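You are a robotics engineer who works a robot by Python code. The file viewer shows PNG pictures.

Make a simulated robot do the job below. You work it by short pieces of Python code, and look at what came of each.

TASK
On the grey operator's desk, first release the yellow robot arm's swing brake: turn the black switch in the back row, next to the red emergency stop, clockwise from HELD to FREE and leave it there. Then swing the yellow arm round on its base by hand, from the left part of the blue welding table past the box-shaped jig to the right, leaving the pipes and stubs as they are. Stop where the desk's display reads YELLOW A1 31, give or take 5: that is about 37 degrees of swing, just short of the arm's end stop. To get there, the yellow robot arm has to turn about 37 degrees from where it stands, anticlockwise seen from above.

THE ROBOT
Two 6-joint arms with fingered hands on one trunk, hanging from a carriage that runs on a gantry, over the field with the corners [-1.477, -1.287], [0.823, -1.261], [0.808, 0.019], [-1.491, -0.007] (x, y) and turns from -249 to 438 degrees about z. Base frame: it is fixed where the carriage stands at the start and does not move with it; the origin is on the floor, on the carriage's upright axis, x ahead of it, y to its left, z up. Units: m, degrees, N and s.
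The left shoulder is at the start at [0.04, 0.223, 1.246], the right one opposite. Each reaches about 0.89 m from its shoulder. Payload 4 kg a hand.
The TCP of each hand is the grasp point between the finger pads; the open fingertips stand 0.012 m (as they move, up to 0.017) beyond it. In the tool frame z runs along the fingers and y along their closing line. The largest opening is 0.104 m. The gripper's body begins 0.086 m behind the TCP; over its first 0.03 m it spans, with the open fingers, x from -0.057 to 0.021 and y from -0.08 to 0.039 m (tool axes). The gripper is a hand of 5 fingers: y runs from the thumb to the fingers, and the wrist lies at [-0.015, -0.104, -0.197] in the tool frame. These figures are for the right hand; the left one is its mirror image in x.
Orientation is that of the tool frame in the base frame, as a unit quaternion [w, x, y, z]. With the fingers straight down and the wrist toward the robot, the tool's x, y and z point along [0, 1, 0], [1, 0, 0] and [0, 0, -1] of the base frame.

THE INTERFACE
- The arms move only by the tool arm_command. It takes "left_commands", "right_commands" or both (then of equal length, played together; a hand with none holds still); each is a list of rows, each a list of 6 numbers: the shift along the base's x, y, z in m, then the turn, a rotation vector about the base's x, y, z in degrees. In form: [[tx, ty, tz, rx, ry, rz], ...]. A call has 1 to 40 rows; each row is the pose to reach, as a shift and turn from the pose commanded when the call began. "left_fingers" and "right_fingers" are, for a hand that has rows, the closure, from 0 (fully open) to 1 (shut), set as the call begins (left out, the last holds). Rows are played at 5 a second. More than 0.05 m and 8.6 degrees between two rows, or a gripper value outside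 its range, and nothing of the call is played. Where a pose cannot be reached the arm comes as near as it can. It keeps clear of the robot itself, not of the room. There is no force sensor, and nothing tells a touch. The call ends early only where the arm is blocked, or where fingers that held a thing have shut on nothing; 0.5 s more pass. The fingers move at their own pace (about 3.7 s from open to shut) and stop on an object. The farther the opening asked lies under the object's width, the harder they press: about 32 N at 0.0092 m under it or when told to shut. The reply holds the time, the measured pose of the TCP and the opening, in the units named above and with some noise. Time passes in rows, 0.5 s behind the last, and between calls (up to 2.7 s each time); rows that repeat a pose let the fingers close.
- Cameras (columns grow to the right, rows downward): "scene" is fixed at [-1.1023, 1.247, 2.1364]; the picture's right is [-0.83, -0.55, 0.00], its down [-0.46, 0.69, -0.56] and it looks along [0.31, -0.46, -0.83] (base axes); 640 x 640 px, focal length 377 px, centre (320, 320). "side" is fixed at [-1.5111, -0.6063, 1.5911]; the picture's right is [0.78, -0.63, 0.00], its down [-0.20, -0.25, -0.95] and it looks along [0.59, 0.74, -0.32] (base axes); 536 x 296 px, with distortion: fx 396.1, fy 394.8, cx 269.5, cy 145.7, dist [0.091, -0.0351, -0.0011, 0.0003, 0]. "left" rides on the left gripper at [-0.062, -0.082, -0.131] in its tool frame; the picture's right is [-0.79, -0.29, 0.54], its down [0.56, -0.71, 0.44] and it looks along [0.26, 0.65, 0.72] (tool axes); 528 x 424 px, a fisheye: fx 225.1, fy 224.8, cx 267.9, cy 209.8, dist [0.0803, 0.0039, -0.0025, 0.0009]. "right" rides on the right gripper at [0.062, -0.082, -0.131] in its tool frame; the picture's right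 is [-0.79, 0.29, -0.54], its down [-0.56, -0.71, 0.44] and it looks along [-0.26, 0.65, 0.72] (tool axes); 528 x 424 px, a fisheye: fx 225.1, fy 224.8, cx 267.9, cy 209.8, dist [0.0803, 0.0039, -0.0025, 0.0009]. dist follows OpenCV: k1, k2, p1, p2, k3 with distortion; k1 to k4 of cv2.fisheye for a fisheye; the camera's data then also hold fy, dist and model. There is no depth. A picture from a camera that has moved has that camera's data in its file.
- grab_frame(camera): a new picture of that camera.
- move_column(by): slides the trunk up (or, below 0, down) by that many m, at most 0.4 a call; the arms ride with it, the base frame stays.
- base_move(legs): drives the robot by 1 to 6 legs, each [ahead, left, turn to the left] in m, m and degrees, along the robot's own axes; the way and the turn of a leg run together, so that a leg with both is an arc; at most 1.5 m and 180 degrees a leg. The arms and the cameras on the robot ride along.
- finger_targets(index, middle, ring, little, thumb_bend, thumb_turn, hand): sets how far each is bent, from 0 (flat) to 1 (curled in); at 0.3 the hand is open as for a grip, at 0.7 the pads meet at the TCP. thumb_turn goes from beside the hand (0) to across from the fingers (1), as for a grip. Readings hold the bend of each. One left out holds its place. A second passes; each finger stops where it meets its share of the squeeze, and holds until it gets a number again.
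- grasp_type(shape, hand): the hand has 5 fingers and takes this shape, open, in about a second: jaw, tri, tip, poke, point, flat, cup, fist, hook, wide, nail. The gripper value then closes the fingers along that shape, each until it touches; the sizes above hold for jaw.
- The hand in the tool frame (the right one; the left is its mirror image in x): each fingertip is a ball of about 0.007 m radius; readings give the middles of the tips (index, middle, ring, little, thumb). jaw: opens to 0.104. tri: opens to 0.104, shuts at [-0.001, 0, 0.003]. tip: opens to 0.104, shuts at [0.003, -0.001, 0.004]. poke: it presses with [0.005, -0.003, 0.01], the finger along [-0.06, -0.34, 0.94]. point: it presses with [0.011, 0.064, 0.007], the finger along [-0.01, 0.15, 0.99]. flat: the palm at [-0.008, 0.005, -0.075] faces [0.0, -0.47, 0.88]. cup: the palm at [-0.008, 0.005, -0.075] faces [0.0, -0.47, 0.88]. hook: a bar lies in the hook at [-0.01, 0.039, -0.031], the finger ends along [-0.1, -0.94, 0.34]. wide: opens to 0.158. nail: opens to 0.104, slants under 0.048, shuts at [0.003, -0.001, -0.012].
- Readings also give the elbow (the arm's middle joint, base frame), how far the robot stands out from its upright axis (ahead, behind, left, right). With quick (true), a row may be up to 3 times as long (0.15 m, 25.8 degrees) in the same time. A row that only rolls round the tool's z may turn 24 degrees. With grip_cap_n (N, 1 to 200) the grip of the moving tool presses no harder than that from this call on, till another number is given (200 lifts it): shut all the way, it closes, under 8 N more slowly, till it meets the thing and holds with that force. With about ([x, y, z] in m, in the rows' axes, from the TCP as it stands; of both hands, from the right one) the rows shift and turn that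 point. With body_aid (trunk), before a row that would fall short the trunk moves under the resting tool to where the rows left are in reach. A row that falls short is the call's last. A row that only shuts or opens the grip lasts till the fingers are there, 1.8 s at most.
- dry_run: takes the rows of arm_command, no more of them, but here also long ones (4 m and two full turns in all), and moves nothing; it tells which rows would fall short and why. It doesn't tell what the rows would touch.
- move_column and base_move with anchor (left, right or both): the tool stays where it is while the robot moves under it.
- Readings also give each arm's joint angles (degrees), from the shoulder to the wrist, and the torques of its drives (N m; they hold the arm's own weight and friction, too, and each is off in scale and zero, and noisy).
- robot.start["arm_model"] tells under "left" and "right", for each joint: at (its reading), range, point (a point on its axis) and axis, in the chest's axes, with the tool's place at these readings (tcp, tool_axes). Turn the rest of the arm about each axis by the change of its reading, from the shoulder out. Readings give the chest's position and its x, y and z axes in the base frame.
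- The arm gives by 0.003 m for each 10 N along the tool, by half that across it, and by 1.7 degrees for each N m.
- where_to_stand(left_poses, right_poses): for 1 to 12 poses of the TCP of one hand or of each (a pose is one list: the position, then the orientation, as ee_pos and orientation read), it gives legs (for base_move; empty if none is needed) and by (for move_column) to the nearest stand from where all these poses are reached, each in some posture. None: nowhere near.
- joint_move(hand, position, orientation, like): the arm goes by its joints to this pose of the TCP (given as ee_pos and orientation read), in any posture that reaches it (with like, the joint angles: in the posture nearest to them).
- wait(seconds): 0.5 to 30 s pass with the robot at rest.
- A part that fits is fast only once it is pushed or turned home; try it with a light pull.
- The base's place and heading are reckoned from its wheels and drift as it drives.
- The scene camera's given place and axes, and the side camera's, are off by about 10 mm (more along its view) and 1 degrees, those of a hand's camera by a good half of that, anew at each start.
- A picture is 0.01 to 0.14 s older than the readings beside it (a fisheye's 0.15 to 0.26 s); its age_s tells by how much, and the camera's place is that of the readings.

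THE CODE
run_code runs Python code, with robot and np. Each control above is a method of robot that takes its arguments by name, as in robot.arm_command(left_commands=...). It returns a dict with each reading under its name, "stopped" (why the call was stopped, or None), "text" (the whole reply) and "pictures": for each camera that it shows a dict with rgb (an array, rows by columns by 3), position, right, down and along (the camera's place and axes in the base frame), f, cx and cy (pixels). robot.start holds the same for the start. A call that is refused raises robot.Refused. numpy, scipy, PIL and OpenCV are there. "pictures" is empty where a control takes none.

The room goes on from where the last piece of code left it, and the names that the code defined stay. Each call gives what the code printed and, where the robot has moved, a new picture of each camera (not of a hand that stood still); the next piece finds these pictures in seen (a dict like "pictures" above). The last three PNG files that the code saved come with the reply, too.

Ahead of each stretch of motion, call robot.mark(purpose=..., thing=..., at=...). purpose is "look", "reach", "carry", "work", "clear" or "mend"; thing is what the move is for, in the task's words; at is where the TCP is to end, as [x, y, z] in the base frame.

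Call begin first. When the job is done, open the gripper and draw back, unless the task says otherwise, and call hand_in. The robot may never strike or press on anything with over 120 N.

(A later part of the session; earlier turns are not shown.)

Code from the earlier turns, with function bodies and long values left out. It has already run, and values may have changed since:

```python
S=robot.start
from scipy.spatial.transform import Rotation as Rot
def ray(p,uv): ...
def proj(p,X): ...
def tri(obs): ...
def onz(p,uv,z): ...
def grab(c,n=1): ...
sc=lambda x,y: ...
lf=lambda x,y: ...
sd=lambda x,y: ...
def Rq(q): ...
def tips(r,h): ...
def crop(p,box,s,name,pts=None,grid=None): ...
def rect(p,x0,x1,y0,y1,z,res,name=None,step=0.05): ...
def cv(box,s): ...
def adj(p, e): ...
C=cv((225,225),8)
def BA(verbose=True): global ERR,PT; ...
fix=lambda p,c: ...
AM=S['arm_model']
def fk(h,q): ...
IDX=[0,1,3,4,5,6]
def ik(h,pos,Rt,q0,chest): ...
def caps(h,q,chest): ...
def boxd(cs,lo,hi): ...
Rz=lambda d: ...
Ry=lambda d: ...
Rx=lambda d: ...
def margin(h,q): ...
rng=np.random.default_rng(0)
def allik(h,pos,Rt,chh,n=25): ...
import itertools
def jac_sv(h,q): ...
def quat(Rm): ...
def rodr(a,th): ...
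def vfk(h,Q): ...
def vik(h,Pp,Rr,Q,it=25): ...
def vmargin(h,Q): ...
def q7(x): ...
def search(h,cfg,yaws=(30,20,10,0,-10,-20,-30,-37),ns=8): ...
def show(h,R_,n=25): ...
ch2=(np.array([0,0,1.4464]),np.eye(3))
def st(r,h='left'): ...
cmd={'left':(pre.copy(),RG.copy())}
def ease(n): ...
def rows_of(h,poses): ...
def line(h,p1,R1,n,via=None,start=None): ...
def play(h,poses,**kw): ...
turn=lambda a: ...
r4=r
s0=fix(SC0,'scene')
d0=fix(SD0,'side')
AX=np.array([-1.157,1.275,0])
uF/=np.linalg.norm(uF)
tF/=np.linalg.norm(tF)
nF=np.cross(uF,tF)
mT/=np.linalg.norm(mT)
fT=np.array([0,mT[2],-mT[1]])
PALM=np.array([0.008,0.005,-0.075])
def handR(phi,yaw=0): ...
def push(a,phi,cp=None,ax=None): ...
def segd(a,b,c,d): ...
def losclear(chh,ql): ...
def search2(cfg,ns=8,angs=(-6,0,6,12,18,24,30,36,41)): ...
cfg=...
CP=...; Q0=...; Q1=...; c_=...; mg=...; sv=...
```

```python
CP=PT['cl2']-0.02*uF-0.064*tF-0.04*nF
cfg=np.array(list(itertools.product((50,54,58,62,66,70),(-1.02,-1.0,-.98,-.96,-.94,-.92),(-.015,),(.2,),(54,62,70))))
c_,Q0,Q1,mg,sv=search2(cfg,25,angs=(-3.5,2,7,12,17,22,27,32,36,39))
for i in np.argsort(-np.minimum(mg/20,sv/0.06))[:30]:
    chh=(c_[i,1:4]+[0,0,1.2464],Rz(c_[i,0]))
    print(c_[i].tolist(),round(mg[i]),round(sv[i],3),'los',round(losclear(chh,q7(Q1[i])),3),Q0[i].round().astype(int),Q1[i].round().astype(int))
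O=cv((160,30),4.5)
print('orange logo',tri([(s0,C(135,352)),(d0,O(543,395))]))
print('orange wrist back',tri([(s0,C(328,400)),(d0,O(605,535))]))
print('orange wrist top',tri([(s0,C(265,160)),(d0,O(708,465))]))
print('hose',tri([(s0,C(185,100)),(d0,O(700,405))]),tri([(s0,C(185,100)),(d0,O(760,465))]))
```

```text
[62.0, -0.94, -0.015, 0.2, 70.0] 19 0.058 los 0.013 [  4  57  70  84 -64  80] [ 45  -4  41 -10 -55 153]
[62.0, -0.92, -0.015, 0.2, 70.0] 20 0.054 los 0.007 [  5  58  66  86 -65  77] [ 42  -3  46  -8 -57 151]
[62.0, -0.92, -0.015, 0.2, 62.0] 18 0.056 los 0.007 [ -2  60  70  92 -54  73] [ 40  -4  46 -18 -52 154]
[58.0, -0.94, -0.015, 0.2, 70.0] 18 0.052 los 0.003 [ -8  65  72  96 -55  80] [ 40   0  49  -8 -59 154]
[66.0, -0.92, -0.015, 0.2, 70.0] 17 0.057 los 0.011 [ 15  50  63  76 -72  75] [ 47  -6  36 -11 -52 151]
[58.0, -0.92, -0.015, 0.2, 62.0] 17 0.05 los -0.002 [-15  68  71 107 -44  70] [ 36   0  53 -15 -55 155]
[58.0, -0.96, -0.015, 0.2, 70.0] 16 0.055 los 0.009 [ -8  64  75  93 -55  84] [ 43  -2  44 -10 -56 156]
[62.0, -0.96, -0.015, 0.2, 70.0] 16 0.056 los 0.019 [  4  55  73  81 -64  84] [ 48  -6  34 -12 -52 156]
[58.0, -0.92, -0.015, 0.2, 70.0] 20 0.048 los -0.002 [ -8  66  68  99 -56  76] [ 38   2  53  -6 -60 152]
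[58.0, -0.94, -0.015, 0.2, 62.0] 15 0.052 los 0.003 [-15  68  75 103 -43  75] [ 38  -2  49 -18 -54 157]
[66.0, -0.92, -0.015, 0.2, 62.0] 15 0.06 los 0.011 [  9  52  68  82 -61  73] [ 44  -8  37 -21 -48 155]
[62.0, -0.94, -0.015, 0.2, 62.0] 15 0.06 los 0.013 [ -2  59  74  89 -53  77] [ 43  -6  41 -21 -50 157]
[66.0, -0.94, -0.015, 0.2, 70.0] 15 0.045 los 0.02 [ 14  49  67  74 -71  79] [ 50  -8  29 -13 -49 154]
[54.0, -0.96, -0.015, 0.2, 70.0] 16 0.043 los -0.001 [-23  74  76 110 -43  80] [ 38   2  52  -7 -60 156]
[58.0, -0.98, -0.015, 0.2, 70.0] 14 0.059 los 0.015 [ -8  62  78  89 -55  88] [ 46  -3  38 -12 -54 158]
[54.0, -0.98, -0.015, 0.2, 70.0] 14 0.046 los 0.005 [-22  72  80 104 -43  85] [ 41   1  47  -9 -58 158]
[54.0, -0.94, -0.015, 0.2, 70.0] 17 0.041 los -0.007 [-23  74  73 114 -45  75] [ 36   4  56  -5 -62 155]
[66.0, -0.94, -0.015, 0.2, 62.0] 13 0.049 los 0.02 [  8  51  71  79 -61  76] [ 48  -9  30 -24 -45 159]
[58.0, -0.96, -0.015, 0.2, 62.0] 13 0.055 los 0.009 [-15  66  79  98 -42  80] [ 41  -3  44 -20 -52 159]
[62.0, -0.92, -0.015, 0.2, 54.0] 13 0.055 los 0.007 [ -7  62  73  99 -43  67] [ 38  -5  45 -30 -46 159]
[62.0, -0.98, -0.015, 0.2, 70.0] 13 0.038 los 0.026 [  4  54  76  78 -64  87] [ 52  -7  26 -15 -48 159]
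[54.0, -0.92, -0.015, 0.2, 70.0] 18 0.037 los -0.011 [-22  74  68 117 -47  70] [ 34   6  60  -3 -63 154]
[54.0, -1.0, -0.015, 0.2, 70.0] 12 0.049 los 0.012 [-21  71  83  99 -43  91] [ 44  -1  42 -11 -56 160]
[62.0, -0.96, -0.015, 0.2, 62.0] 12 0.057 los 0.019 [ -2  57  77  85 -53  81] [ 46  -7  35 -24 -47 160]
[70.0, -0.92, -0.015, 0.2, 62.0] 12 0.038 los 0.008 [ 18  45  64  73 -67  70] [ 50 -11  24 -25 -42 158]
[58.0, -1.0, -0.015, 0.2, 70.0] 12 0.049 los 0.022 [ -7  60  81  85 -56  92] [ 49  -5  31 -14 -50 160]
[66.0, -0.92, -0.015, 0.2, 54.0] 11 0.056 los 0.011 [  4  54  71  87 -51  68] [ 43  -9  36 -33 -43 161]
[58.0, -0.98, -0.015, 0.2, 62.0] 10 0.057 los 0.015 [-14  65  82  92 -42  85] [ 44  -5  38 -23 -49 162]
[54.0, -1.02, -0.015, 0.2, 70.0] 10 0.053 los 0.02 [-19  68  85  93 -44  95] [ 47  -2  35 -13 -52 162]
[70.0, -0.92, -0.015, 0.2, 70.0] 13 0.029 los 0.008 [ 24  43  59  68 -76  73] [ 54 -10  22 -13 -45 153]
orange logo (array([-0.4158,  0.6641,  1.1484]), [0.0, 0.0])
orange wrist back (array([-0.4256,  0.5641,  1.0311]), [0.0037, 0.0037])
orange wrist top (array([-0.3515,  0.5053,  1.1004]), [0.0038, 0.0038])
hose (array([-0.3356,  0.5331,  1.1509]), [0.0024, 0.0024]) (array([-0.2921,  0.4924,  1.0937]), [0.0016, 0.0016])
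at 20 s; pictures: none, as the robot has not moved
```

```python
HD=61.;BS=np.array([-0.955,-0.018,0]);PHI=66
pp,Rp=push(-5,PHI);pw=pp+[0,-0.10,0.25]
ptrav=Rz(-HD)@(pw-BS);Rtrav=Rz(-HD)@Rp
print(pp,pw,ptrav,np.degrees(Rot.from_matrix(Rtrav@cmd['left'][1].T).magnitude()))
p0,R0=cmd['left']
def bez(P_,s):
    P_=[np.array(p,float) for p in P_]
    while len(P_)>1: P_=[a+(b-a)*s for a,b in zip(P_,P_[1:])]
    return P_[0]
sm=lambda x:(lambda y:y*y*(3-2*y))(np.clip(x,0,1))
rv=Rot.from_matrix(Rtrav@R0.T).as_rotvec();n=24
lift=[(bez([p0,p0+[0,-0.005,0.12],[0.44,0.40,1.27],ptrav],sm(s)),Rot.from_rotvec(rv*sm((s-0.17)/0.83)).as_matrix()@R0) for s in np.arange(1,n+1)/n]
HB=np.array(list(itertools.product((-.049,0,.065),(-.06,.03,.113),(-.129,-.06,0.0))))
def hbox(p,Rm,lo,hi):
    X=p+HB@Rm.T; return round(float(np.linalg.norm(np.maximum(0,np.maximum(np.array(lo)-X,X-np.array(hi))),axis=1).min()),3)
q=r4['left_joint angles'];DISP=([.353,.574,.9],[.72,.62,1.122])
for p,Rm in lift:
    q,e=ik('left',p,Rm,q,ch2);cs=caps('left',q,ch2);print(p.round(3),q.round(),round(e,4),min(boxd(cs,*DISP).values()),hbox(p,Rm,*DISP),cs[0][2].round(2))
qtrav=q
print(robot.dry_run(left_commands=rows_of('left',lift))['text'])
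```

```text
[-1.2529  0.6709  1.0093] [-1.2529  0.5709  1.2593] [0.3706 0.5461 1.2593] 146.74156363050153
[0.432 0.443 0.949] [-11.  39.   0. 104.  43. -56. -33.] 0.0 0.042 0.045 [0.02 0.44 1.18]
[0.432 0.443 0.954] [-11.  39.   0. 105.  43. -56. -32.] 0.0 0.044 0.045 [0.02 0.44 1.18]
[0.432 0.443 0.963] [-11.  40.   0. 107.  43. -56. -31.] 0.0 0.048 0.046 [0.02 0.45 1.18]
[0.432 0.442 0.975] [-12.  42.   0. 109.  44. -57. -29.] 0.0 0.055 0.047 [0.02 0.45 1.19]
[0.432 0.441 0.99 ] [-12.  44.   0. 111.  44. -58. -26.] 0.0 0.064 0.048 [0.02 0.46 1.2 ]
[0.432 0.44  1.008] [-12.  47.   0. 113.  46. -58. -20.] 0.0 0.077 0.049 [0.02 0.48 1.21]
[0.432 0.438 1.029] [-13.  51.   0. 115.  47. -59. -12.] 0.0 0.084 0.051 [0.02 0.49 1.23]
[0.432 0.437 1.052] [-13.  57.   0. 117.  50. -58.  -2.] 0.0 0.086 0.054 [0.03 0.51 1.26]
[0.431 0.436 1.077] [-15.  64.   0. 119.  54. -55.  10.] 0.0 0.086 0.058 [0.03 0.53 1.29]
[0.431 0.435 1.102] [-23.  80.   0. 121.  58. -44.  28.] 0.0 0.088 0.063 [0.04 0.56 1.38]
[0.429 0.436 1.127] [-20.  84.   0. 121.  65. -46.  36.] 0.0095 0.093 0.07 [0.06 0.57 1.4 ]
[0.427 0.438 1.152] [-16.  86.   0. 120.  72. -50.  42.] 0.0187 0.099 0.066 [0.06 0.57 1.41]
[0.424 0.442 1.175] [-12.  87.   0. 118.  80. -54.  49.] 0.0273 0.105 0.051 [0.07 0.57 1.42]
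[0.421 0.448 1.197] [ -8.  89.   0. 115.  87. -58.  54.] 0.0357 0.111 0.041 [0.07 0.57 1.44]
[0.416 0.456 1.215] [ -6.  91.   0. 112.  94. -61.  60.] 0.044 0.116 0.034 [0.07 0.57 1.45]
[0.41  0.466 1.23 ] [ -4.  92.   0. 108. 100. -64.  65.] 0.0523 0.12 0.031 [0.07 0.57 1.46]
[0.404 0.477 1.241] [ -3.  94.   0. 104. 106. -67.  69.] 0.0603 0.123 0.029 [0.07 0.57 1.47]
[0.398 0.49  1.25 ] [ -3.  94.   0. 100. 111. -69.  73.] 0.0678 0.125 0.028 [0.07 0.57 1.47]
[0.391 0.504 1.255] [ -3.  95.   0.  95. 116. -72.  76.] 0.0745 0.126 0.027 [0.07 0.57 1.48]
[0.385 0.517 1.258] [ -3.  96.   0.  90. 120. -74.  77.] 0.0799 0.125 0.025 [0.07 0.57 1.48]
[0.379 0.528 1.26 ] [ -4.  96.   0.  86. 123. -76.  79.] 0.0839 0.123 0.023 [0.07 0.57 1.48]
[0.375 0.538 1.26 ] [ -5.  96.   0.  83. 126. -77.  79.] 0.0866 0.12 0.023 [0.07 0.57 1.48]
[0.372 0.544 1.259] [ -6.  96.   0.  80. 128. -78.  80.] 0.0881 0.118 0.025 [0.07 0.57 1.48]
[0.371 0.546 1.259] [ -7.  96.   0.  79. 128. -78.  80.] 0.0886 0.118 0.026 [0.07 0.57 1.48]
left hand would fall short: row 11, 12, 13, 14, 15, 16, 17, 18, 19, 20, 21, 22, 23, 24 (row 11: the arm can't take that pose from this posture; short by 0.024 m and 9.0 degrees; the last pose is in reach with the trunk moved by -0.3 m; with body_aid the robot looks for a place from which the rows are in reach)
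left fingertips at the last pose, as now bent (base frame): [[0.382, 0.555, 1.246], [0.366, 0.546, 1.245], [0.316, 0.586, 1.28], [0.299, 0.583, 1.278], [0.369, 0.539, 1.265]]
at 20 s; pictures: scene, side
```

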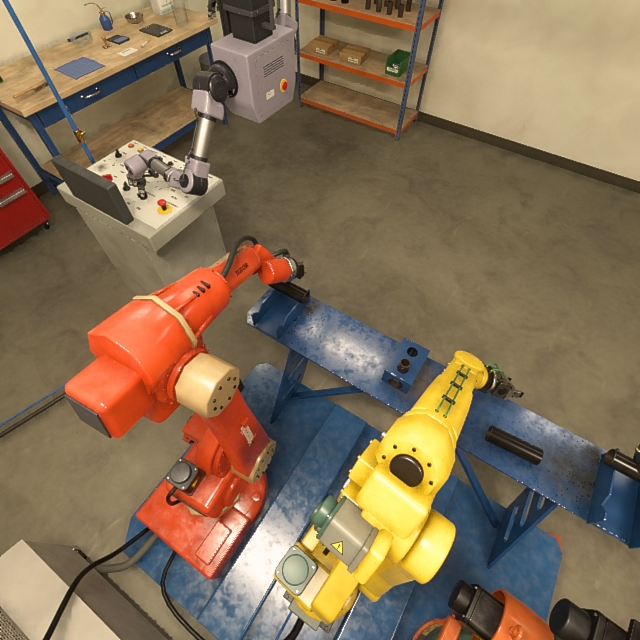

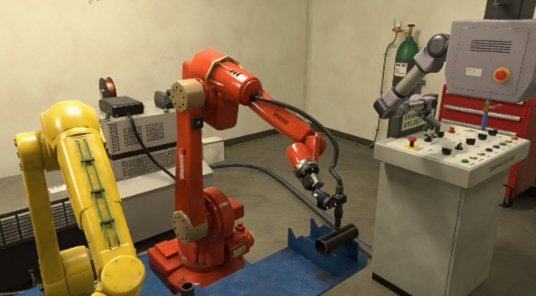

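```python
from scipy.optimize import minimize
HP=np.array([PALM+np.array([x,0,0])+f*fT-0.012*mT for x in(-.03,.008,.045) for f in(-.06,-.02,.02,.06,.09,.115)]+[PALM+np.array([-.045,0,0])+f*fT for f in(-.03,.01,.05)]+[[-.062,-.082,-.131]])
HR=np.array([.014]*21+[.025])
def body(Q):
    p,Rm,Pj,Aj=vfk('left',Q);w=Pj[:,4];off=np.einsum('ni,ni->n',Pj[:,3]-w,Aj[:,4]);fe=w+Aj[:,4]*off[:,None]
    X=[p[:,None]+np.einsum('nij,kj->nki',Rm,HP),w[:,None],fe[:,None],(w+.06*np.einsum('nij,j->ni',Rm,[0,.6,.8]))[:,None]]+[(fe+(Pj[:,3]-fe)*s)[:,None] for s in(.3,.6,1)]+[Pj[:,2][:,None]]
    return np.concatenate(X,1),np.concatenate([HR,[.052,.05,.042,.035,.035,.045,.075]])
def sdbox(X,lo,hi):
    d=np.maximum(np.array(lo)-X,X-np.array(hi));return np.linalg.norm(np.maximum(d,0),axis=-1)+np.minimum(d.max(-1),0)
def ydist(X,a=0):
    Y=((X-AX)@Rz(a)+AX-PT['cl2'])@np.stack([uF,tF,nF],1)
    return np.minimum.reduce([sdbox(Y,[-.25,-.066,-.13],[.335,.066,.003]),sdbox(Y,[.21,-.25,-.2],[.37,.06,-.03]),sdbox(Y,[-.6,-.11,-.3],[-.22,.11,.04])])
chS=(BS+[0,0,1.4464],Rz(HD))
pp,Rp=push(-3.5,PHI);qpre,e=ik('left',pp,Rp,[0,58,0,75,85,-58,82],chS);print(qpre,e)
qa=np.array([-12,42,109,44,-57,-29.]);qb=qpre[IDX];ss=np.linspace(0,1,25)[:,None]
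def paths(x):
    qt,v1,v2=x[:6],x[6:12],x[12:]
    return (1-ss)**2*qa+2*ss*(1-ss)*v1+ss**2*qt,(1-ss)**2*qt+2*ss*(1-ss)*v2+ss**2*qb
def cost(x,show=False):
    Qa,Qb=paths(x);Xa,rr=body(Qa);Xb,_=body(Qb);Xa=Xa+ch2[0];Xb=Xb@chS[1].T+chS[0]
    da=(sdbox(Xa,*DISP)-rr).min(1);dk=(sdbox(Xa,[.22,.1,0],[.9,.62,.968])-rr).min(1);db=(ydist(Xb)-rr).min(1)
    zt_=(Xa[-1,:22,2]).min();Q=np.vstack([Qa,Qb])
    ln=sum(np.sqrt((np.diff(X[:,[5,9,22,28]],axis=0)**2).sum(-1)+1e-9).sum()/4 for X in(Xa,Xb))
    pen=(np.maximum(0,0.045+.04*ss[:,0]-da)**2).sum()+(np.maximum(0,np.minimum(.1,0.3*ss[:,0])-dk)**2).sum()+(np.maximum(0,np.minimum(0.06,0.036+.15*(1-ss[:,0]))-db)**2).sum()+5*max(0,1.17-zt_)**2
    pj=(np.maximum(0,Q[:,1]-72)**2).sum()+(np.maximum(0,12-vmargin('left',Q))**2).sum()+(np.maximum(0,Q[:,4]+30)**2).sum()
    if show: print(ln,da.round(3),db.round(3),zt_,Q[:,1].max())
    return ln+800*pen+0.003*pj+1e-4*(np.diff(Qa,axis=0)**2).sum()+1e-4*(np.diff(Qb,axis=0)**2).sum()
qt0=np.array([15,30,105,50,-60,30.])
s=minimize(cost,np.concatenate([qt0,(qa+qt0)/2,(qb+qt0)/2+[10,15,0,0,0,0]]),method='L-BFGS-B',options=dict(maxiter=300,maxfun=20000,eps=1e-4))
print(s.fun,s.x.round());cost(s.x,True);XO=s.x
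Qa,Qb=paths(XO)
for Q,c in((Qa,ch2),(Qb,chS)):
    p,Rm,Pj,_=vfk('left',Q[::4])
    for i in range(len(p)): print((c[1]@p[i]+c[0]).round(3),'f',(c[1]@Rm[i]@fT).round(2),'m',(c[1]@Rm[i]@mT).round(2),'elb',(c[1]@Pj[i,2]+c[0]).round(2),Q[::4][i].round())
```

```text
[ -1.1364  58.3169   0.      74.1879  86.069  -56.9528  81.5062] 1.052944133765568e-15
13.663288244413112 [ 17.  13. 119.  81. -56.  31.   8.  36. 116.  49. -55.  -0.  59.   0.
 160. 114. -42.  94.]
1.2609393155548734 [0.07  0.077 0.084 0.092 0.099 0.107 0.115 0.123 0.131 0.138 0.146 0.154
 0.162 0.17  0.178 0.186 0.195 0.203 0.212 0.221 0.227 0.233 0.24  0.248
 0.257] [ 0.184  0.183  0.183  0.184  0.185  0.186  0.186  0.186  0.185  0.184
  0.182  0.18   0.179  0.177  0.177  0.179  0.183  0.17   0.138  0.112
  0.081  0.039 -0.009 -0.065  0.019] 1.2664095551435848 58.316872595662794
[0.429 0.438 0.974] f [ 0.75 -0.41 -0.52] m [-0.31  0.48 -0.82] elb [0.02 0.45 1.19] [-12.  42. 109.  44. -57. -29.]
[0.481 0.395 1.024] f [ 0.84 -0.41 -0.35] m [-0.26  0.27 -0.93] elb [0.04 0.44 1.18] [ -6.  39. 111.  46. -56. -19.]
[0.519 0.342 1.075] f [ 0.89 -0.41 -0.2 ] m [-0.21  0.02 -0.98] elb [0.07 0.42 1.17] [  0.  36. 113.  50. -56. -10.]
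[0.545 0.281 1.128] f [ 0.91 -0.41 -0.06] m [-0.18 -0.27 -0.95] elb [0.1  0.4  1.16] [  5.  32. 115.  56. -56.   0.]
[0.556 0.215 1.185] f [ 0.9  -0.43  0.06] m [-0.21 -0.55 -0.81] elb [0.12 0.37 1.15] [ 10.  26. 116.  63. -56.  10.]
[0.552 0.149 1.249] f [ 0.87 -0.47  0.16] m [-0.31 -0.77 -0.56] elb [0.15 0.34 1.14] [ 14.  20. 118.  71. -56.  21.]
[0.532 0.089 1.32 ] f [ 0.81 -0.53  0.25] m [-0.48 -0.85 -0.23] elb [0.17 0.3  1.13] [ 17.  13. 119.  81. -56.  31.]
[-0.775  0.491  1.32 ] f [0.86 0.45 0.25] m [ 0.51 -0.83 -0.23] elb [-1.14  0.27  1.13] [ 17.  13. 119.  81. -56.  31.]
[-0.787  0.419  1.507] f [0.83 0.28 0.49] m [ 0.33 -0.94 -0.03] elb [-1.1   0.32  1.16] [ 28.  11. 129.  91. -52.  50.]
[-0.812  0.384  1.574] f [0.85 0.17 0.5 ] m [ 0.14 -0.99  0.1 ] elb [-1.09  0.35  1.18] [ 34.  12. 132.  96. -50.  65.]
[-0.816  0.422  1.561] f [0.91 0.21 0.36] m [ 0.11 -0.96  0.27] elb [-1.12  0.36  1.19] [ 33.  18. 128.  99. -49.  75.]
[-0.824  0.531  1.459] f [0.93 0.37 0.04] m [ 0.31 -0.82  0.47] elb [-1.19  0.35  1.19] [ 28.  27. 117.  98. -50.  82.]
[-0.927  0.654  1.243] f [ 0.71  0.52 -0.48] m [ 0.71 -0.52  0.48] elb [-1.28  0.32  1.2 ] [ 16.  41.  99.  94. -53.  84.]
[-1.237  0.669  1.009] f [ 0.06  0.4  -0.91] m [ 0.99 -0.15 -0.  ] elb [-1.37  0.29  1.27] [ -1.  58.  74.  86. -57.  82.]
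at 20 s; pictures: none, as the robot has not moved
```

```python
WR=np.array([0.015,-0.104,-0.197]);w0=pp+Rp@WR;print('wrist',w0)
for ang in (30,60,80):
  for dw in ([0,0,0],[0.06,-0.03,0.03],[0.14,-0.05,0.05]):
    Rv=Rot.from_rotvec(-uF*np.radians(ang)).as_matrix()@Rp
    q,e=ik('left',w0+dw-Rv@WR,Rv,qpre,chS);X,rr=body(q[IDX][None]);print(ang,dw,(Rv@fT).round(2),q.round(),round(e,4),(ydist(X@chS[1].T+chS[0])-rr).min().round(3))
for dp in ([0,-.1,0],[0,-.1,.05],[0,0,.05],[0,0,.1],[0.04,-.1,.12],[.08,-.1,.15],[.08,-.2,.1]):
    q,e=ik('left',pp+dp,Rp,qpre,chS);X,rr=body(q[IDX][None]);print(dp,q.round(),round(e,4),(ydist(X@chS[1].T+chS[0])-rr).min().round(3))
```

```text
wrist [-1.3737  0.5994  1.1718]
30 [0, 0, 0] [-0.43  0.37 -0.82] [  0.  53.   0.  71.  48. -56. 105.] 0.0 0.06
30 [0.06, -0.03, 0.03] [-0.43  0.37 -0.82] [-11.  58.   0.  90.  43. -59. 123.] 0.0 0.032
30 [0.14, -0.05, 0.05] [-0.43  0.37 -0.82] [ -7.  49.   0. 102.  33. -72. 129.] 0.0 -0.026
60 [0, 0, 0] [-0.82  0.2  -0.54] [  2.  51.   0.  64.  15. -62. 125.] 0.0 0.044
60 [0.06, -0.03, 0.03] [-0.82  0.2  -0.54] [ -9.  54.   0.  85.  16. -74. 137.] 0.0 0.065
60 [0.14, -0.05, 0.05] [-0.82  0.2  -0.54] [ -6.  47.   0.  97.   9. -88. 137.] 0.0 0.044
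80 [0, 0, 0] [-0.96  0.02 -0.29] [  3.  50.   0.  59.  -3. -70. 136.] 0.0 0.045
80 [0.06, -0.03, 0.03] [-0.96  0.02 -0.29] [ -8.  53.   0.  82.   2. -86. 143.] 0.0 0.067
80 [0.14, -0.05, 0.05] [-0.96  0.02 -0.29] [  -5.   46.    0.   94.   -5. -100.  140.] 0.0 0.077
[0, -0.1, 0] [-48.  93.   0.  94. 138. -16.  66.] 0.0 0.01
[0, -0.1, 0.05] [-49. 100.   0.  86. 164. -26.  46.] 0.0272 0.006
[0, 0, 0.05] [ -7.  68.   0.  82.  93. -54.  87.] 0.0 0.019
[0, 0, 0.1] [-17.  82.   0.  87. 107. -46.  89.] 0.0 0.019
[0.04, -0.1, 0.12] [-38. 102.   0.  91. 148. -35.  66.] 0.0583 -0.04
[0.08, -0.1, 0.15] [-24.  96.   0. 105. 113. -42. 101.] 0.0601 -0.047
[0.08, -0.2, 0.1] [-49. 103.   0. 107. 164. -13.  50.] 0.0913 -0.05
at 20 s; pictures: none, as the robot has not moved
```

```python
pp,Rp=push(-4.5,PHI);qpre,e=ik('left',pp,Rp,qpre,chS);qb=qpre[IDX];print(qb,e)
X,rr=body(qb[None]);print((ydist(X@chS[1].T+chS[0])-rr).round(3))
ss=np.linspace(0,1,31)[:,None]
def cost(x,show=False):
    Qa,Qb=paths(x);Xa,rr=body(Qa);Xb,_=body(Qb);Xa=Xa+ch2[0];Xb=Xb@chS[1].T+chS[0]
    da=(sdbox(Xa,*DISP)-rr).min(1);dk=(sdbox(Xa,[.22,.1,0],[.9,.62,.955])-rr).min(1);db=(ydist(Xb)-rr).min(1)
    zt_=(Xa[-1,:22,2]).min();Q=np.vstack([Qa,Qb])
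    en=sum((np.diff(X[:,[5,9,22,28]],axis=0)**2).sum()/4*30 for X in(Xa,Xb))
    pen=(np.maximum(0,0.06+.04*ss[:,0]-da)**2).sum()+(np.maximum(0,np.minimum(.1,dk[0]+0.35*ss[:,0])-dk)**2).sum()+(np.maximum(0,np.minimum(0.06,db[-1]+.15*(1-ss[:,0]))-db)**2).sum()+5*max(0,1.19-zt_)**2
    pj=(np.maximum(0,Q[:,1]-68)**2).sum()+(np.maximum(0,12-vmargin('left',Q))**2).sum()+(np.maximum(0,Q[:,4]+35)**2).sum()
    if show: print(en,da.round(3),db.round(3),zt_,Q[:,1].max())
    return en+400*pen+0.003*pj+5e-4*((np.diff(Qa,axis=0)**2).sum()+(np.diff(Qb,axis=0)**2).sum())
qt0=np.array([-5,35,110,15,-75,70.])
s=minimize(cost,np.concatenate([qt0,(qa+qt0)/2,[-5,52,90,0,-75,140]]),method='L-BFGS-B',options=dict(maxiter=400,maxfun=20000,eps=1e-4))
print(s.fun,s.x.round());cost(s.x,True);XO=s.x
Qa,Qb=paths(XO)
for Q,c in((Qa,ch2),(Qb,chS)):
    p,Rm,Pj,_=vfk('left',Q[::5])
    for i in range(len(p)): print((c[1]@p[i]+c[0]).round(3),'f',(c[1]@Rm[i]@fT).round(2),'m',(c[1]@Rm[i]@mT).round(2),'elb',(c[1]@Pj[i,2]+c[0]).round(2),Q[::5][i].round())
```

```text
[  0.4728  58.4242  71.0413  87.6477 -58.6166  77.665 ] 1.7777302855602228e-12
[[0.045 0.044 0.043 0.041 0.041 0.049 0.049 0.047 0.045 0.044 0.043 0.047
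  0.054 0.049 0.048 0.047 0.046 0.047 0.031 0.03  0.029 0.041 0.097 0.088
  0.054 0.148 0.193 0.244 0.292]]
0.482931709800264 [  6.  68.  71.  50. -46.  20.   7.  65. 111.  44. -39.  -9.   1.  66.
  68.  70. -52.  50.]
0.29439485073995375 [0.07  0.072 0.069 0.066 0.066 0.068 0.071 0.074 0.075 0.075 0.074 0.074
 0.076 0.08  0.082 0.083 0.084 0.083 0.084 0.085 0.088 0.09  0.091 0.092
 0.096 0.101 0.11  0.117 0.117 0.118 0.12 ] [0.059 0.059 0.06  0.061 0.062 0.063 0.064 0.065 0.066 0.068 0.069 0.069
 0.067 0.067 0.066 0.065 0.064 0.064 0.064 0.063 0.063 0.064 0.064 0.062
 0.058 0.054 0.05  0.046 0.041 0.036 0.029] 1.1898985835576263 68.20589119611942
[0.429 0.438 0.974] f [ 0.75 -0.41 -0.52] m [-0.31  0.48 -0.82] elb [0.02 0.45 1.19] [-12.  42. 109.  44. -57. -29.]
[0.493 0.476 1.053] f [ 0.86 -0.33 -0.39] m [-0.2   0.47 -0.86] elb [0.05 0.48 1.22] [ -6.  49. 108.  44. -52. -22.]
[0.53  0.519 1.115] f [ 0.93 -0.24 -0.29] m [-0.16  0.44 -0.88] elb [0.07 0.5  1.25] [ -1.  55. 106.  44. -48. -15.]
[0.548 0.571 1.155] f [ 0.97 -0.11 -0.23] m [-0.17  0.38 -0.91] elb [0.08 0.52 1.27] [  2.  60. 100.  45. -45.  -7.]
[0.546 0.636 1.174] f [ 0.98  0.07 -0.21] m [-0.22  0.27 -0.94] elb [0.08 0.53 1.3 ] [  5.  64.  93.  46. -44.   2.]
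[0.521 0.711 1.169] f [ 0.93  0.29 -0.24] m [-0.28  0.1  -0.96] elb [0.08 0.54 1.31] [  6.  66.  83.  48. -44.  11.]
[0.465 0.789 1.143] f [ 0.79  0.52 -0.33] m [-0.31 -0.13 -0.94] elb [0.08 0.54 1.32] [  6.  68.  71.  50. -46.  20.]
[-1.419  0.771  1.143] f [-0.07  0.94 -0.33] m [-0.04 -0.33 -0.94] elb [-1.39  0.32  1.32] [  6.  68.  71.  50. -46.  20.]
[-1.402  0.753  1.11 ] f [-0.13  0.89 -0.43] m [ 0.22 -0.4  -0.89] elb [-1.39  0.31  1.32] [  5.  67.  70.  56. -48.  30.]
[-1.38   0.736  1.082] f [-0.16  0.83 -0.54] m [ 0.46 -0.42 -0.78] elb [-1.39  0.31  1.31] [  3.  66.  69.  63. -50.  40.]
[-1.353  0.718  1.057] f [-0.15  0.74 -0.65] m [ 0.67 -0.41 -0.62] elb [-1.39  0.31  1.3 ] [  2.  65.  69.  69. -52.  49.]
[-1.322  0.702  1.037] f [-0.11  0.64 -0.76] m [ 0.83 -0.36 -0.43] elb [-1.38  0.3   1.29] [  1.  63.  70.  75. -54.  59.]
[-1.287  0.686  1.021] f [-0.04  0.53 -0.85] m [ 0.94 -0.27 -0.21] elb [-1.38  0.3   1.28] [  1.  61.  70.  82. -56.  68.]
[-1.248  0.67   1.009] f [ 0.07  0.4  -0.91] m [ 0.99 -0.17 -0.  ] elb [-1.37  0.29  1.27] [  0.  58.  71.  88. -59.  78.]
at 20 s; pictures: none, as the robot has not moved
```

```python
def cost2(x):
    X,rr=body(x[None,:6]);return cost(x)+2000*max(0,X[0,:22,1].max()-0.45)**2+2000*max(0,X[0,:22,0].max()-0.56)**2
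s=minimize(cost2,np.concatenate([qt0,(qa+qt0)/2,[8,65,90,50,-50,30]]),method='L-BFGS-B',options=dict(maxiter=400,maxfun=20000,eps=1e-4))
print(s.fun,s.x.round());cost(s.x,True);XO=s.x
Qa,Qb=paths(XO)
for Q,c in((Qa,ch2),(Qb,chS)):
    p,Rm,Pj,_=vfk('left',Q[::5])
    for i in range(len(p)): print((c[1]@p[i]+c[0]).round(3),'f',(c[1]@Rm[i]@fT).round(2),'m',(c[1]@Rm[i]@mT).round(2),'elb',(c[1]@Pj[i,2]+c[0]).round(2),Q[::5][i].round())
```

```text
1.1746991283210004 [-18.  55. 132.  -3. -55.  36. -12.  49. 128.  23. -51.   5.  24.  80.
  69. -12. -39.  89.]
0.6235519883774047 [0.07  0.076 0.083 0.086 0.089 0.092 0.096 0.101 0.106 0.111 0.117 0.123
 0.128 0.134 0.139 0.144 0.148 0.153 0.157 0.161 0.164 0.168 0.172 0.176
 0.179 0.183 0.187 0.191 0.194 0.198 0.201] [0.085 0.077 0.071 0.062 0.06  0.06  0.06  0.061 0.061 0.061 0.061 0.059
 0.057 0.062 0.068 0.069 0.072 0.076 0.079 0.079 0.079 0.074 0.069 0.063
 0.056 0.053 0.043 0.038 0.043 0.049 0.029] 1.2500948384032533 68.66893444905946
[0.429 0.438 0.974] f [ 0.75 -0.41 -0.52] m [-0.31  0.48 -0.82] elb [0.02 0.45 1.19] [-12.  42. 109.  44. -57. -29.]
[0.452 0.435 1.026] f [ 0.84 -0.33 -0.44] m [-0.26  0.47 -0.85] elb [0.02 0.46 1.2 ] [-12.  44. 115.  37. -55. -18.]
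[0.467 0.431 1.072] f [ 0.9  -0.26 -0.35] m [-0.21  0.45 -0.87] elb [0.02 0.47 1.21] [-13.  47. 120.  30. -54.  -7.]
[0.475 0.428 1.114] f [ 0.95 -0.19 -0.26] m [-0.16  0.44 -0.89] elb [0.02 0.48 1.22] [-13.  49. 125.  22. -54.   4.]
[0.478 0.426 1.149] f [ 0.98 -0.11 -0.18] m [-0.11  0.42 -0.9 ] elb [0.01 0.49 1.23] [-15.  51. 128.  14. -54.  15.]
[0.477 0.427 1.179] f [ 1.   -0.04 -0.09] m [-0.07  0.41 -0.91] elb [0.01 0.5  1.24] [-16.  53. 131.   6. -54.  26.]
[0.474 0.43  1.204] f [ 1.    0.04 -0.  ] m [-0.02  0.4  -0.92] elb [0.01 0.51 1.25] [-18.  55. 132.  -3. -55.  36.]
[-1.101  0.606  1.204] f [ 0.45  0.89 -0.  ] m [-0.36  0.18 -0.92] elb [-1.39  0.23  1.25] [-18.  55. 132.  -3. -55.  36.]
[-1.183  0.725  1.258] f [0.17 0.98 0.14] m [-0.27  0.18 -0.94] elb [-1.39  0.29  1.28] [ -6.  62. 113.  -3. -51.  52.]
[-1.275  0.792  1.296] f [-0.12  0.98  0.17] m [-0.08  0.16 -0.98] elb [-1.39  0.31  1.31] [  3.  67.  97.   3. -49.  64.]
[-1.351  0.817  1.287] f [-0.36  0.93  0.04] m [ 0.2   0.12 -0.97] elb [-1.39  0.32  1.33] [  8.  69.  85.  15. -48.  73.]
[-1.383  0.809  1.22 ] f [-0.47  0.84 -0.26] m [ 0.53  0.04 -0.84] elb [-1.38  0.32  1.32] [  9.  68.  77.  33. -50.  78.]
[-1.349  0.765  1.112] f [-0.34  0.68 -0.64] m [ 0.84 -0.08 -0.53] elb [-1.38  0.32  1.3 ] [  7.  64.  72.  57. -53.  80.]
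[-1.248  0.67   1.009] f [ 0.07  0.4  -0.91] m [ 0.99 -0.17 -0.  ] elb [-1.37  0.29  1.27] [  0.  58.  71.  88. -59.  78.]
at 20 s; pictures: none, as the robot has not moved
```

```python
p_,R_,_,_=vfk('left',Qa[-1:]);ptrav=p_[0]+ch2[0];Rtrav=Rot.from_matrix(R_[0]).as_matrix()
p0,R0=cmd['left'];rv=Rot.from_matrix(Rtrav@R0.T).as_rotvec();n=15
lift=[(bez([p0,p0+[0,0,0.11],[0.47,0.425,1.09],ptrav],sm(s)),Rot.from_rotvec(rv*sm((s-0.2)/0.8)).as_matrix()@R0) for s in np.arange(1,n+1)/n]
q=r4['left_joint angles'];ok=True
for p,Rm in lift:
    q,e=ik('left',p,Rm,q,ch2);cs=caps('left',q,ch2);d=min(boxd(cs,*DISP).values());ok&=(e<1e-4 and d>0.035);print(p.round(3),q.round(),d)
dr=robot.dry_run(left_commands=rows_of('left',lift))['text'];print(dr)
if ok and 'every row is in reach' in dr:
    robot.mark(purpose='clear',thing='black swing brake switch',at=ptrav.tolist())
    r=play('left',[cmd['left']],left_fingers=0.7)
    if r['left_opening']>0.02:
        r=play('left',lift,left_fingers=0.0)
        L5=grab('left',4);l5=fix(L5,'left');SD5=grab('side',8)
        _=rect(l5,0.24,0.72,0.2,0.56,0.923,0.0005,'a.png',0.02)
        crop(SD5,(385,90,445,145),14,'b.png')
```

```text
[0.432 0.444 0.951] [-11.  39.   0. 105.  43. -56. -33.] 0.043
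[0.432 0.443 0.963] [-11.  40.   0. 106.  43. -56. -31.] 0.047
[0.433 0.443 0.979] [-11.  43.   0. 109.  44. -57. -29.] 0.056
[0.435 0.442 0.999] [-12.  45.   0. 112.  44. -57. -25.] 0.069
[0.438 0.441 1.02 ] [-14.  48.   0. 115.  43. -56. -20.] 0.086
[0.443 0.439 1.042] [-15.  51.   0. 118.  40. -53. -13.] 0.094
[0.448 0.436 1.063] [-17.  53.   0. 121.  35. -51.  -5.] 0.102
[0.454 0.434 1.085] [-18.  54.   0. 123.  28. -49.   3.] 0.109
[0.46  0.432 1.107] [-19.  55.   0. 125.  21. -49.  11.] 0.119
[0.465 0.43  1.129] [-19.  55.   0. 127.  15. -49.  18.] 0.131
[0.469 0.429 1.15 ] [-19.  55.   0. 129.   9. -50.  24.] 0.143
[0.472 0.429 1.171] [-19.  55.   0. 130.   4. -52.  29.] 0.155
[0.474 0.43  1.188] [-19.  55.   0. 131.   0. -54.  33.] 0.165
[0.474 0.43  1.199] [-18.  55.   0. 132.  -2. -55.  35.] 0.173
[0.474 0.43  1.204] [-18.  55.   0. 132.  -3. -55.  36.] 0.176
every row is in reach
left fingertips at the last pose, as now bent (base frame): [[0.492, 0.423, 1.205], [0.486, 0.439, 1.209], [0.44, 0.432, 1.265], [0.435, 0.445, 1.275], [0.467, 0.433, 1.199]]
t 22.0 stopped None
  ee_pos [0.4318, 0.4432, 0.9461]
  orientation [-0.088, 0.884, 0.45, 0.094]
  opening 0.0341
  bend [0.57, 0.58, 0.95, 0.96, 0.57, 1.0]
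  fingertips [[-0.0075, 0.0237, 0.0039], [0.0102, 0.023, 0.0038], [0.0258, -0.0072, -0.0552], [0.0422, -0.0086, -0.0615], [0.0002, -0.0245, 0.0029]]
  joint angles [-10.5, 38.1, 0.0, 104.0, 42.5, -55.5, -33.7]
  joint torques [6.54, 10.03, 1.14, 5.79, -0.71, 0.66, 0.09]
  elbow [0.0199, 0.4357, 1.1726]
  base [0.0018, -0.002, 0.0] chest [-0.0002, 0.0006, 1.4467]
  err mm [ 0.1 -0.4 -1. ] deg [ 0.3  0.  -0. ]
t 25.4 stopped None
  ee_pos [0.4737, 0.4302, 1.2033]
  orientation [0.021, 0.693, 0.652, 0.307]
  opening 0.1035
  bend [0.3, 0.3, 0.95, 0.96, 0.3, 0.98]
  fingertips [[-0.0111, 0.058, 0.0038], [0.0104, 0.0591, 0.0042], [0.0258, -0.0072, -0.0552], [0.0422, -0.0086, -0.0615], [0.0001, -0.0597, 0.002]]
  joint angles [-18.0, 55.1, 0.0, 132.4, -2.9, -55.4, 35.8]
  joint torques [5.41, 10.01, 1.06, 4.46, -1.21, 0.58, 0.1]
  elbow [0.0098, 0.5042, 1.2471]
  base [0.0018, -0.002, 0.0] chest [-0.0002, 0.0008, 1.4467]
  err mm [-0.7 -0.1 -0.4] deg [-0.1 -0.1  0.2]
at 25 s; pictures: scene, left, side, a.png, b.png
```

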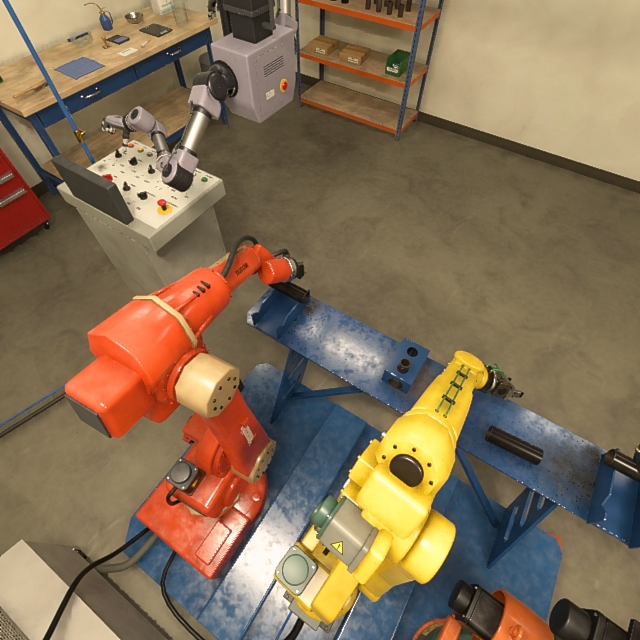

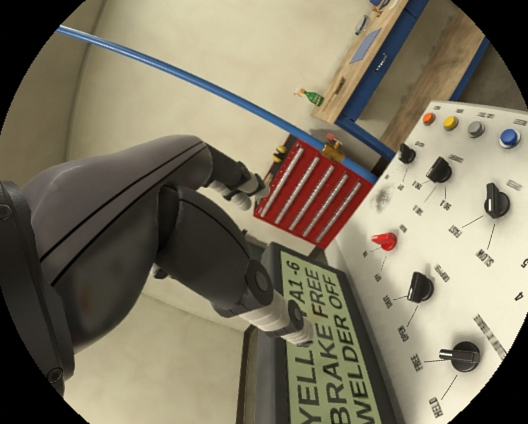

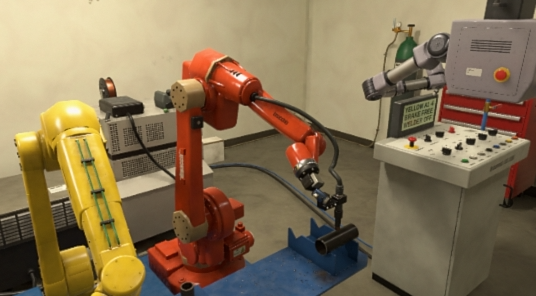

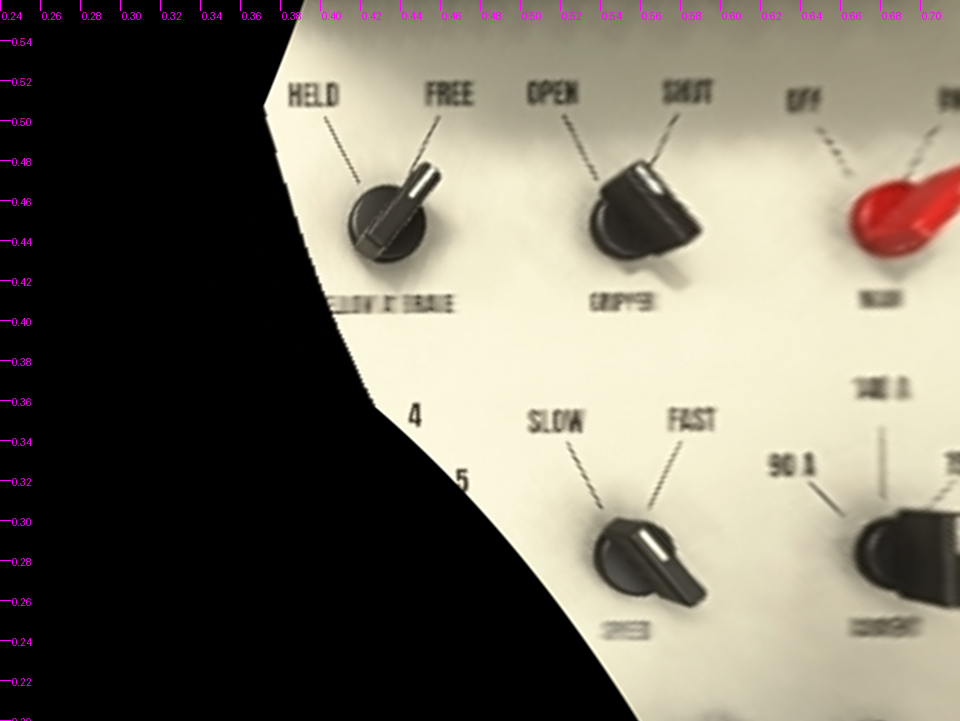

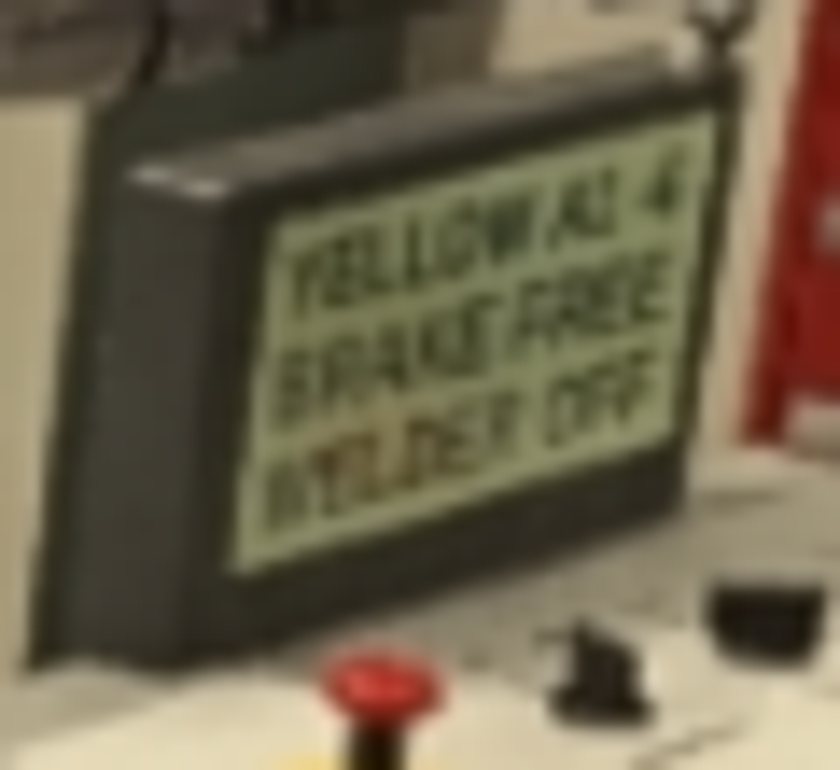

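```python
r5=r
def Vm(th):
    return np.eye(2) if abs(th)<1e-6 else np.array([[np.sin(th),-(1-np.cos(th))],[1-np.cos(th),np.sin(th)]])/th
def leg(a,b):
    th=np.radians(b[2]-a[2]);v=np.linalg.solve(Vm(th),Rz(-a[2])[:2,:2]@(np.array(b[:2])-a[:2]));return [float(v[0]),float(v[1]),float(b[2]-a[2])]
def along(a,l,s):
    return np.array([*(np.array(a[:2])+Rz(a[2])[:2,:2]@Vm(np.radians(l[2]*s))@(np.array(l[:2])*s)),a[2]+l[2]*s])
OR=[(np.array([-.39,1.05,1.36]),np.array([-.36,.53,1.05]),.10),(np.array([-.42,.55,1.0]),np.array([-.44,.42,.92]),.07),(np.array([-.33,.5,1.1]),np.array([-.36,.34,.8]),.05)]
def bodycaps(b):
    chh=(np.array([b[0],b[1],1.4464]),Rz(b[2]));cs=[]
    for h in('left','right'):
        q=r5[h+'_joint angles'];t,Rt,_,_=fk(h,q);cs+=caps(h,q,chh)+[('tips',chh[1]@(t+Rt@[0,-.06,0])+chh[0],chh[1]@(t+Rt@[0,.1,-.02])+chh[0],.05)]
    return cs
a0=np.array(r5['robot x, y, heading']);fin=np.array([BS[0],BS[1],HD])
for mid in ([-.45,-.27,0],[-.55,-.25,10],[-.4,-.2,0]):
    l1_=leg(a0,mid);l2_=leg(np.array(mid),fin);print(l1_,l2_)
    for a,l in((a0,l1_),(mid,l2_)):
        for s in np.linspace(0.125,1,8):
            b=along(a,l,s);cs=bodycaps(b)
            print(b.round(2),round(min(segd(x,y,c,d)-rr-r2_ for n,x,y,rr in cs for c,d,r2_ in OR),2),min(boxd(cs,*DISP).values()),round(min((ydist(x+np.linspace(0,1,8)[:,None]*(y-x))-rr).min() for n,x,y,rr in cs),2),end=' | ')
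        print()
```

```text
[-0.45180000000000003, -0.268, 0.0] [-0.322227157956802, 0.4965590655528854, 61.0]
[-0.05 -0.04  0.  ] 0.19 0.916 1.02 | [-0.11 -0.07  0.  ] 0.15 0.967 0.97 | [-0.17 -0.1   0.  ] 0.13 1.02 0.93 | [-0.22 -0.14  0.  ] 0.11 1.074 0.89 | [-0.28 -0.17  0.  ] 0.12 1.13 0.86 | [-0.34 -0.2   0.  ] 0.14 1.183 0.82 | [-0.39 -0.24  0.  ] 0.17 1.217 0.77 | [-0.45 -0.27  0.  ] 0.21 1.253 0.73 | 
[-0.49 -0.21  7.62] 0.19 1.102 0.62 | [-0.55 -0.16 15.25] 0.06 0.956 0.51 | [-0.6  -0.11 22.88] 0.0 0.818 0.4 | [-0.67 -0.08 30.5 ] 0.02 0.699 0.31 | [-0.74 -0.05 38.12] 0.08 0.609 0.26 | [-0.81 -0.03 45.75] 0.21 0.564 0.25 | [-0.88 -0.02 53.38] 0.32 0.575 0.14 | [-0.95 -0.02 61.  ] 0.23 0.639 0.05 | 
[-0.5720406386274042, -0.19921650342182437, 10.0] [-0.2015829405455319, 0.4383893468504407, 51.0]
[-0.07 -0.03  1.25] 0.17 0.912 0.99 | [-0.14 -0.05  2.5 ] 0.11 0.962 0.92 | [-0.21 -0.08  3.75] 0.07 1.015 0.86 | [-0.28 -0.11  5.  ] 0.07 1.036 0.79 | [-0.35 -0.15  6.25] 0.11 1.052 0.74 | [-0.42 -0.18  7.5 ] 0.15 1.069 0.68 | [-0.48 -0.21  8.75] 0.2 1.09 0.62 | [-0.55 -0.25 10.  ] 0.18 1.115 0.57 | 
[-0.59 -0.2  16.38] 0.08 0.988 0.49 | [-0.63 -0.16 22.75] 0.03 0.868 0.41 | [-0.68 -0.12 29.12] 0.04 0.759 0.34 | [-0.73 -0.09 35.5 ] 0.07 0.668 0.28 | [-0.78 -0.06 41.88] 0.15 0.604 0.26 | [-0.84 -0.04 48.25] 0.27 0.575 0.22 | [-0.9  -0.03 54.62] 0.31 0.588 0.12 | [-0.96 -0.02 61.  ] 0.23 0.639 0.05 | 
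[-0.40180000000000005, -0.198, 0.0] [-0.40467539929530544, 0.4599156901140048, 61.0]
[-0.05 -0.03  0.  ] 0.2 0.906 1.02 | [-0.1  -0.05  0.  ] 0.16 0.947 0.98 | [-0.15 -0.08  0.  ] 0.13 0.99 0.94 | [-0.2 -0.1  0. ] 0.1 1.033 0.9 | [-0.25 -0.13  0.  ] 0.1 1.078 0.87 | [-0.3  -0.15  0.  ] 0.1 1.124 0.83 | [-0.35 -0.18  0.  ] 0.12 1.156 0.8 | [-0.4 -0.2  0. ] 0.15 1.182 0.76 | 
[-0.45 -0.15  7.62] 0.14 1.037 0.63 | [-0.52 -0.1  15.25] 0.05 0.897 0.51 | [-0.58 -0.06 22.88] -0.03 0.768 0.39 | [-0.65 -0.03 30.5 ] -0.01 0.658 0.3 | [-0.73 -0.01 38.12] 0.06 0.579 0.24 | [-0.8  -0.01 45.75] 0.2 0.547 0.23 | [-0.88 -0.01 53.38] 0.32 0.569 0.14 | [-0.96 -0.02 61.  ] 0.23 0.639 0.05 |
at 25 s; pictures: none, as the robot has not moved
```

```python
cs0=bodycaps([0,0,0]);XP=np.vstack([x+np.linspace(0,1,6)[:,None]*(y-x) for n,x,y,rr in cs0]);RP=np.repeat([c[3] for c in cs0],6)
def ordist(X,rr):
    return min((np.linalg.norm(X-c-np.clip((X-c)@(d-c)/((d-c)@(d-c)),0,1)[:,None]*(d-c),axis=1)-rr-r2_).min() for c,d,r2_ in OR)
out=[]
for mid in itertools.product(np.arange(-.9,-.3,.05),np.arange(-.55,-.15,.05),(0,10,20,30)):
    mid=np.array(mid);ls=[leg(a0,mid),leg(mid,fin)];bs=[along(a,l,s) for a,l in zip((a0,mid),ls) for s in np.linspace(0,1,16)]
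    d=min(ordist(XP@Rz(b[2]).T+[b[0],b[1],0],RP) for b in bs)
    if d>0.115 and max(b[1] for b in bs[3:])<-.012: out.append((round(sum(np.hypot(*l[:2]) for l in ls),3),round(d,3),mid.round(2).tolist(),np.round(ls,3).tolist()))
for o in sorted(out)[:8]: print(o)
```

```text
(np.float64(1.359), np.float64(0.117), [-0.7, -0.45, 0.0], [[-0.702, -0.448, 0.0], [-0.0, 0.526, 61.0]])
(np.float64(1.377), np.float64(0.116), [-0.75, -0.45, 0.0], [[-0.752, -0.448, 0.0], [0.045, 0.5, 61.0]])
(np.float64(1.388), np.float64(0.116), [-0.5, -0.5, 20.0], [[-0.584, -0.405, 20.0], [-0.034, 0.676, 41.0]])
(np.float64(1.401), np.float64(0.12), [-0.6, -0.5, 10.0], [[-0.644, -0.444, 10.0], [-0.009, 0.619, 51.0]])
(np.float64(1.411), np.float64(0.117), [-0.65, -0.5, 10.0], [[-0.694, -0.44, 10.0], [0.033, 0.589, 51.0]])
(np.float64(1.419), np.float64(0.115), [-0.65, -0.5, 0.0], [[-0.652, -0.498, 0.0], [-0.019, 0.598, 61.0]])
(np.float64(1.432), np.float64(0.128), [-0.7, -0.5, 0.0], [[-0.702, -0.498, 0.0], [0.026, 0.571, 61.0]])
(np.float64(1.451), np.float64(0.126), [-0.75, -0.5, 0.0], [[-0.752, -0.498, 0.0], [0.071, 0.545, 61.0]])
at 25 s; pictures: none, as the robot has not moved
```

```python
shelf=[onz(s0,(398,139),0),onz(s0,(222,118),0)];print(shelf)
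mid=np.array([-.72,-.45,0]);legs=[leg(a0,mid),leg(mid,fin)];print(legs)
if shelf[0][1]<-1.25:
    robot.mark(purpose='reach',thing='yellow robot arm',at=push(0,PHI)[0].tolist())
    r=robot.grasp_type(shape='flat',hand='left')
    r=robot.base_move(legs=legs);st(r);r6=r
    L6=grab('left',4);SD6=grab('side',6);SC6=grab('scene',6)
    crop(fix(SC6,'scene'),(330,240,560,470),4.5,'a.png',tips(r,'left'),20)
    crop(fix(SD6,'side'),(40,60,240,260),5,'b.png',tips(r,'left'),20)
```

```text
[array([ 0.1914, -2.2171,  0.    ]), array([ 1.8918, -1.5086,  0.    ])]
[[-0.7218, -0.448, 0.0], [0.017592911743178254, 0.5154988641614803, 61.0]]
t 33.6 stopped None
  ee_pos [-1.0887, 0.6219, 1.2037]
  orientation [-0.137, 0.273, 0.912, 0.275]
  opening 0.0
  bend [0.01, 0.01, 0.0, 0.0, 0.32, 0.01]
  fingertips [[-0.0151, 0.0933, -0.0218], [0.0102, 0.103, -0.0151], [0.0346, 0.0962, -0.0241], [0.0594, 0.0748, -0.036], [-0.0402, 0.0563, -0.0471]]
  joint angles [-18.0, 55.0, 0.0, 132.4, -2.9, -55.4, 35.8]
  joint torques [6.15, 10.4, 0.92, 4.47, -1.22, 0.48, 0.17]
  elbow [-1.3821, 0.2515, 1.2502]
  base [-0.9504, -0.0044, 60.0] chest [-0.9498, -0.0046, 1.4459]
at 34 s; pictures: scene, right, left, side, a.png, b.png
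```

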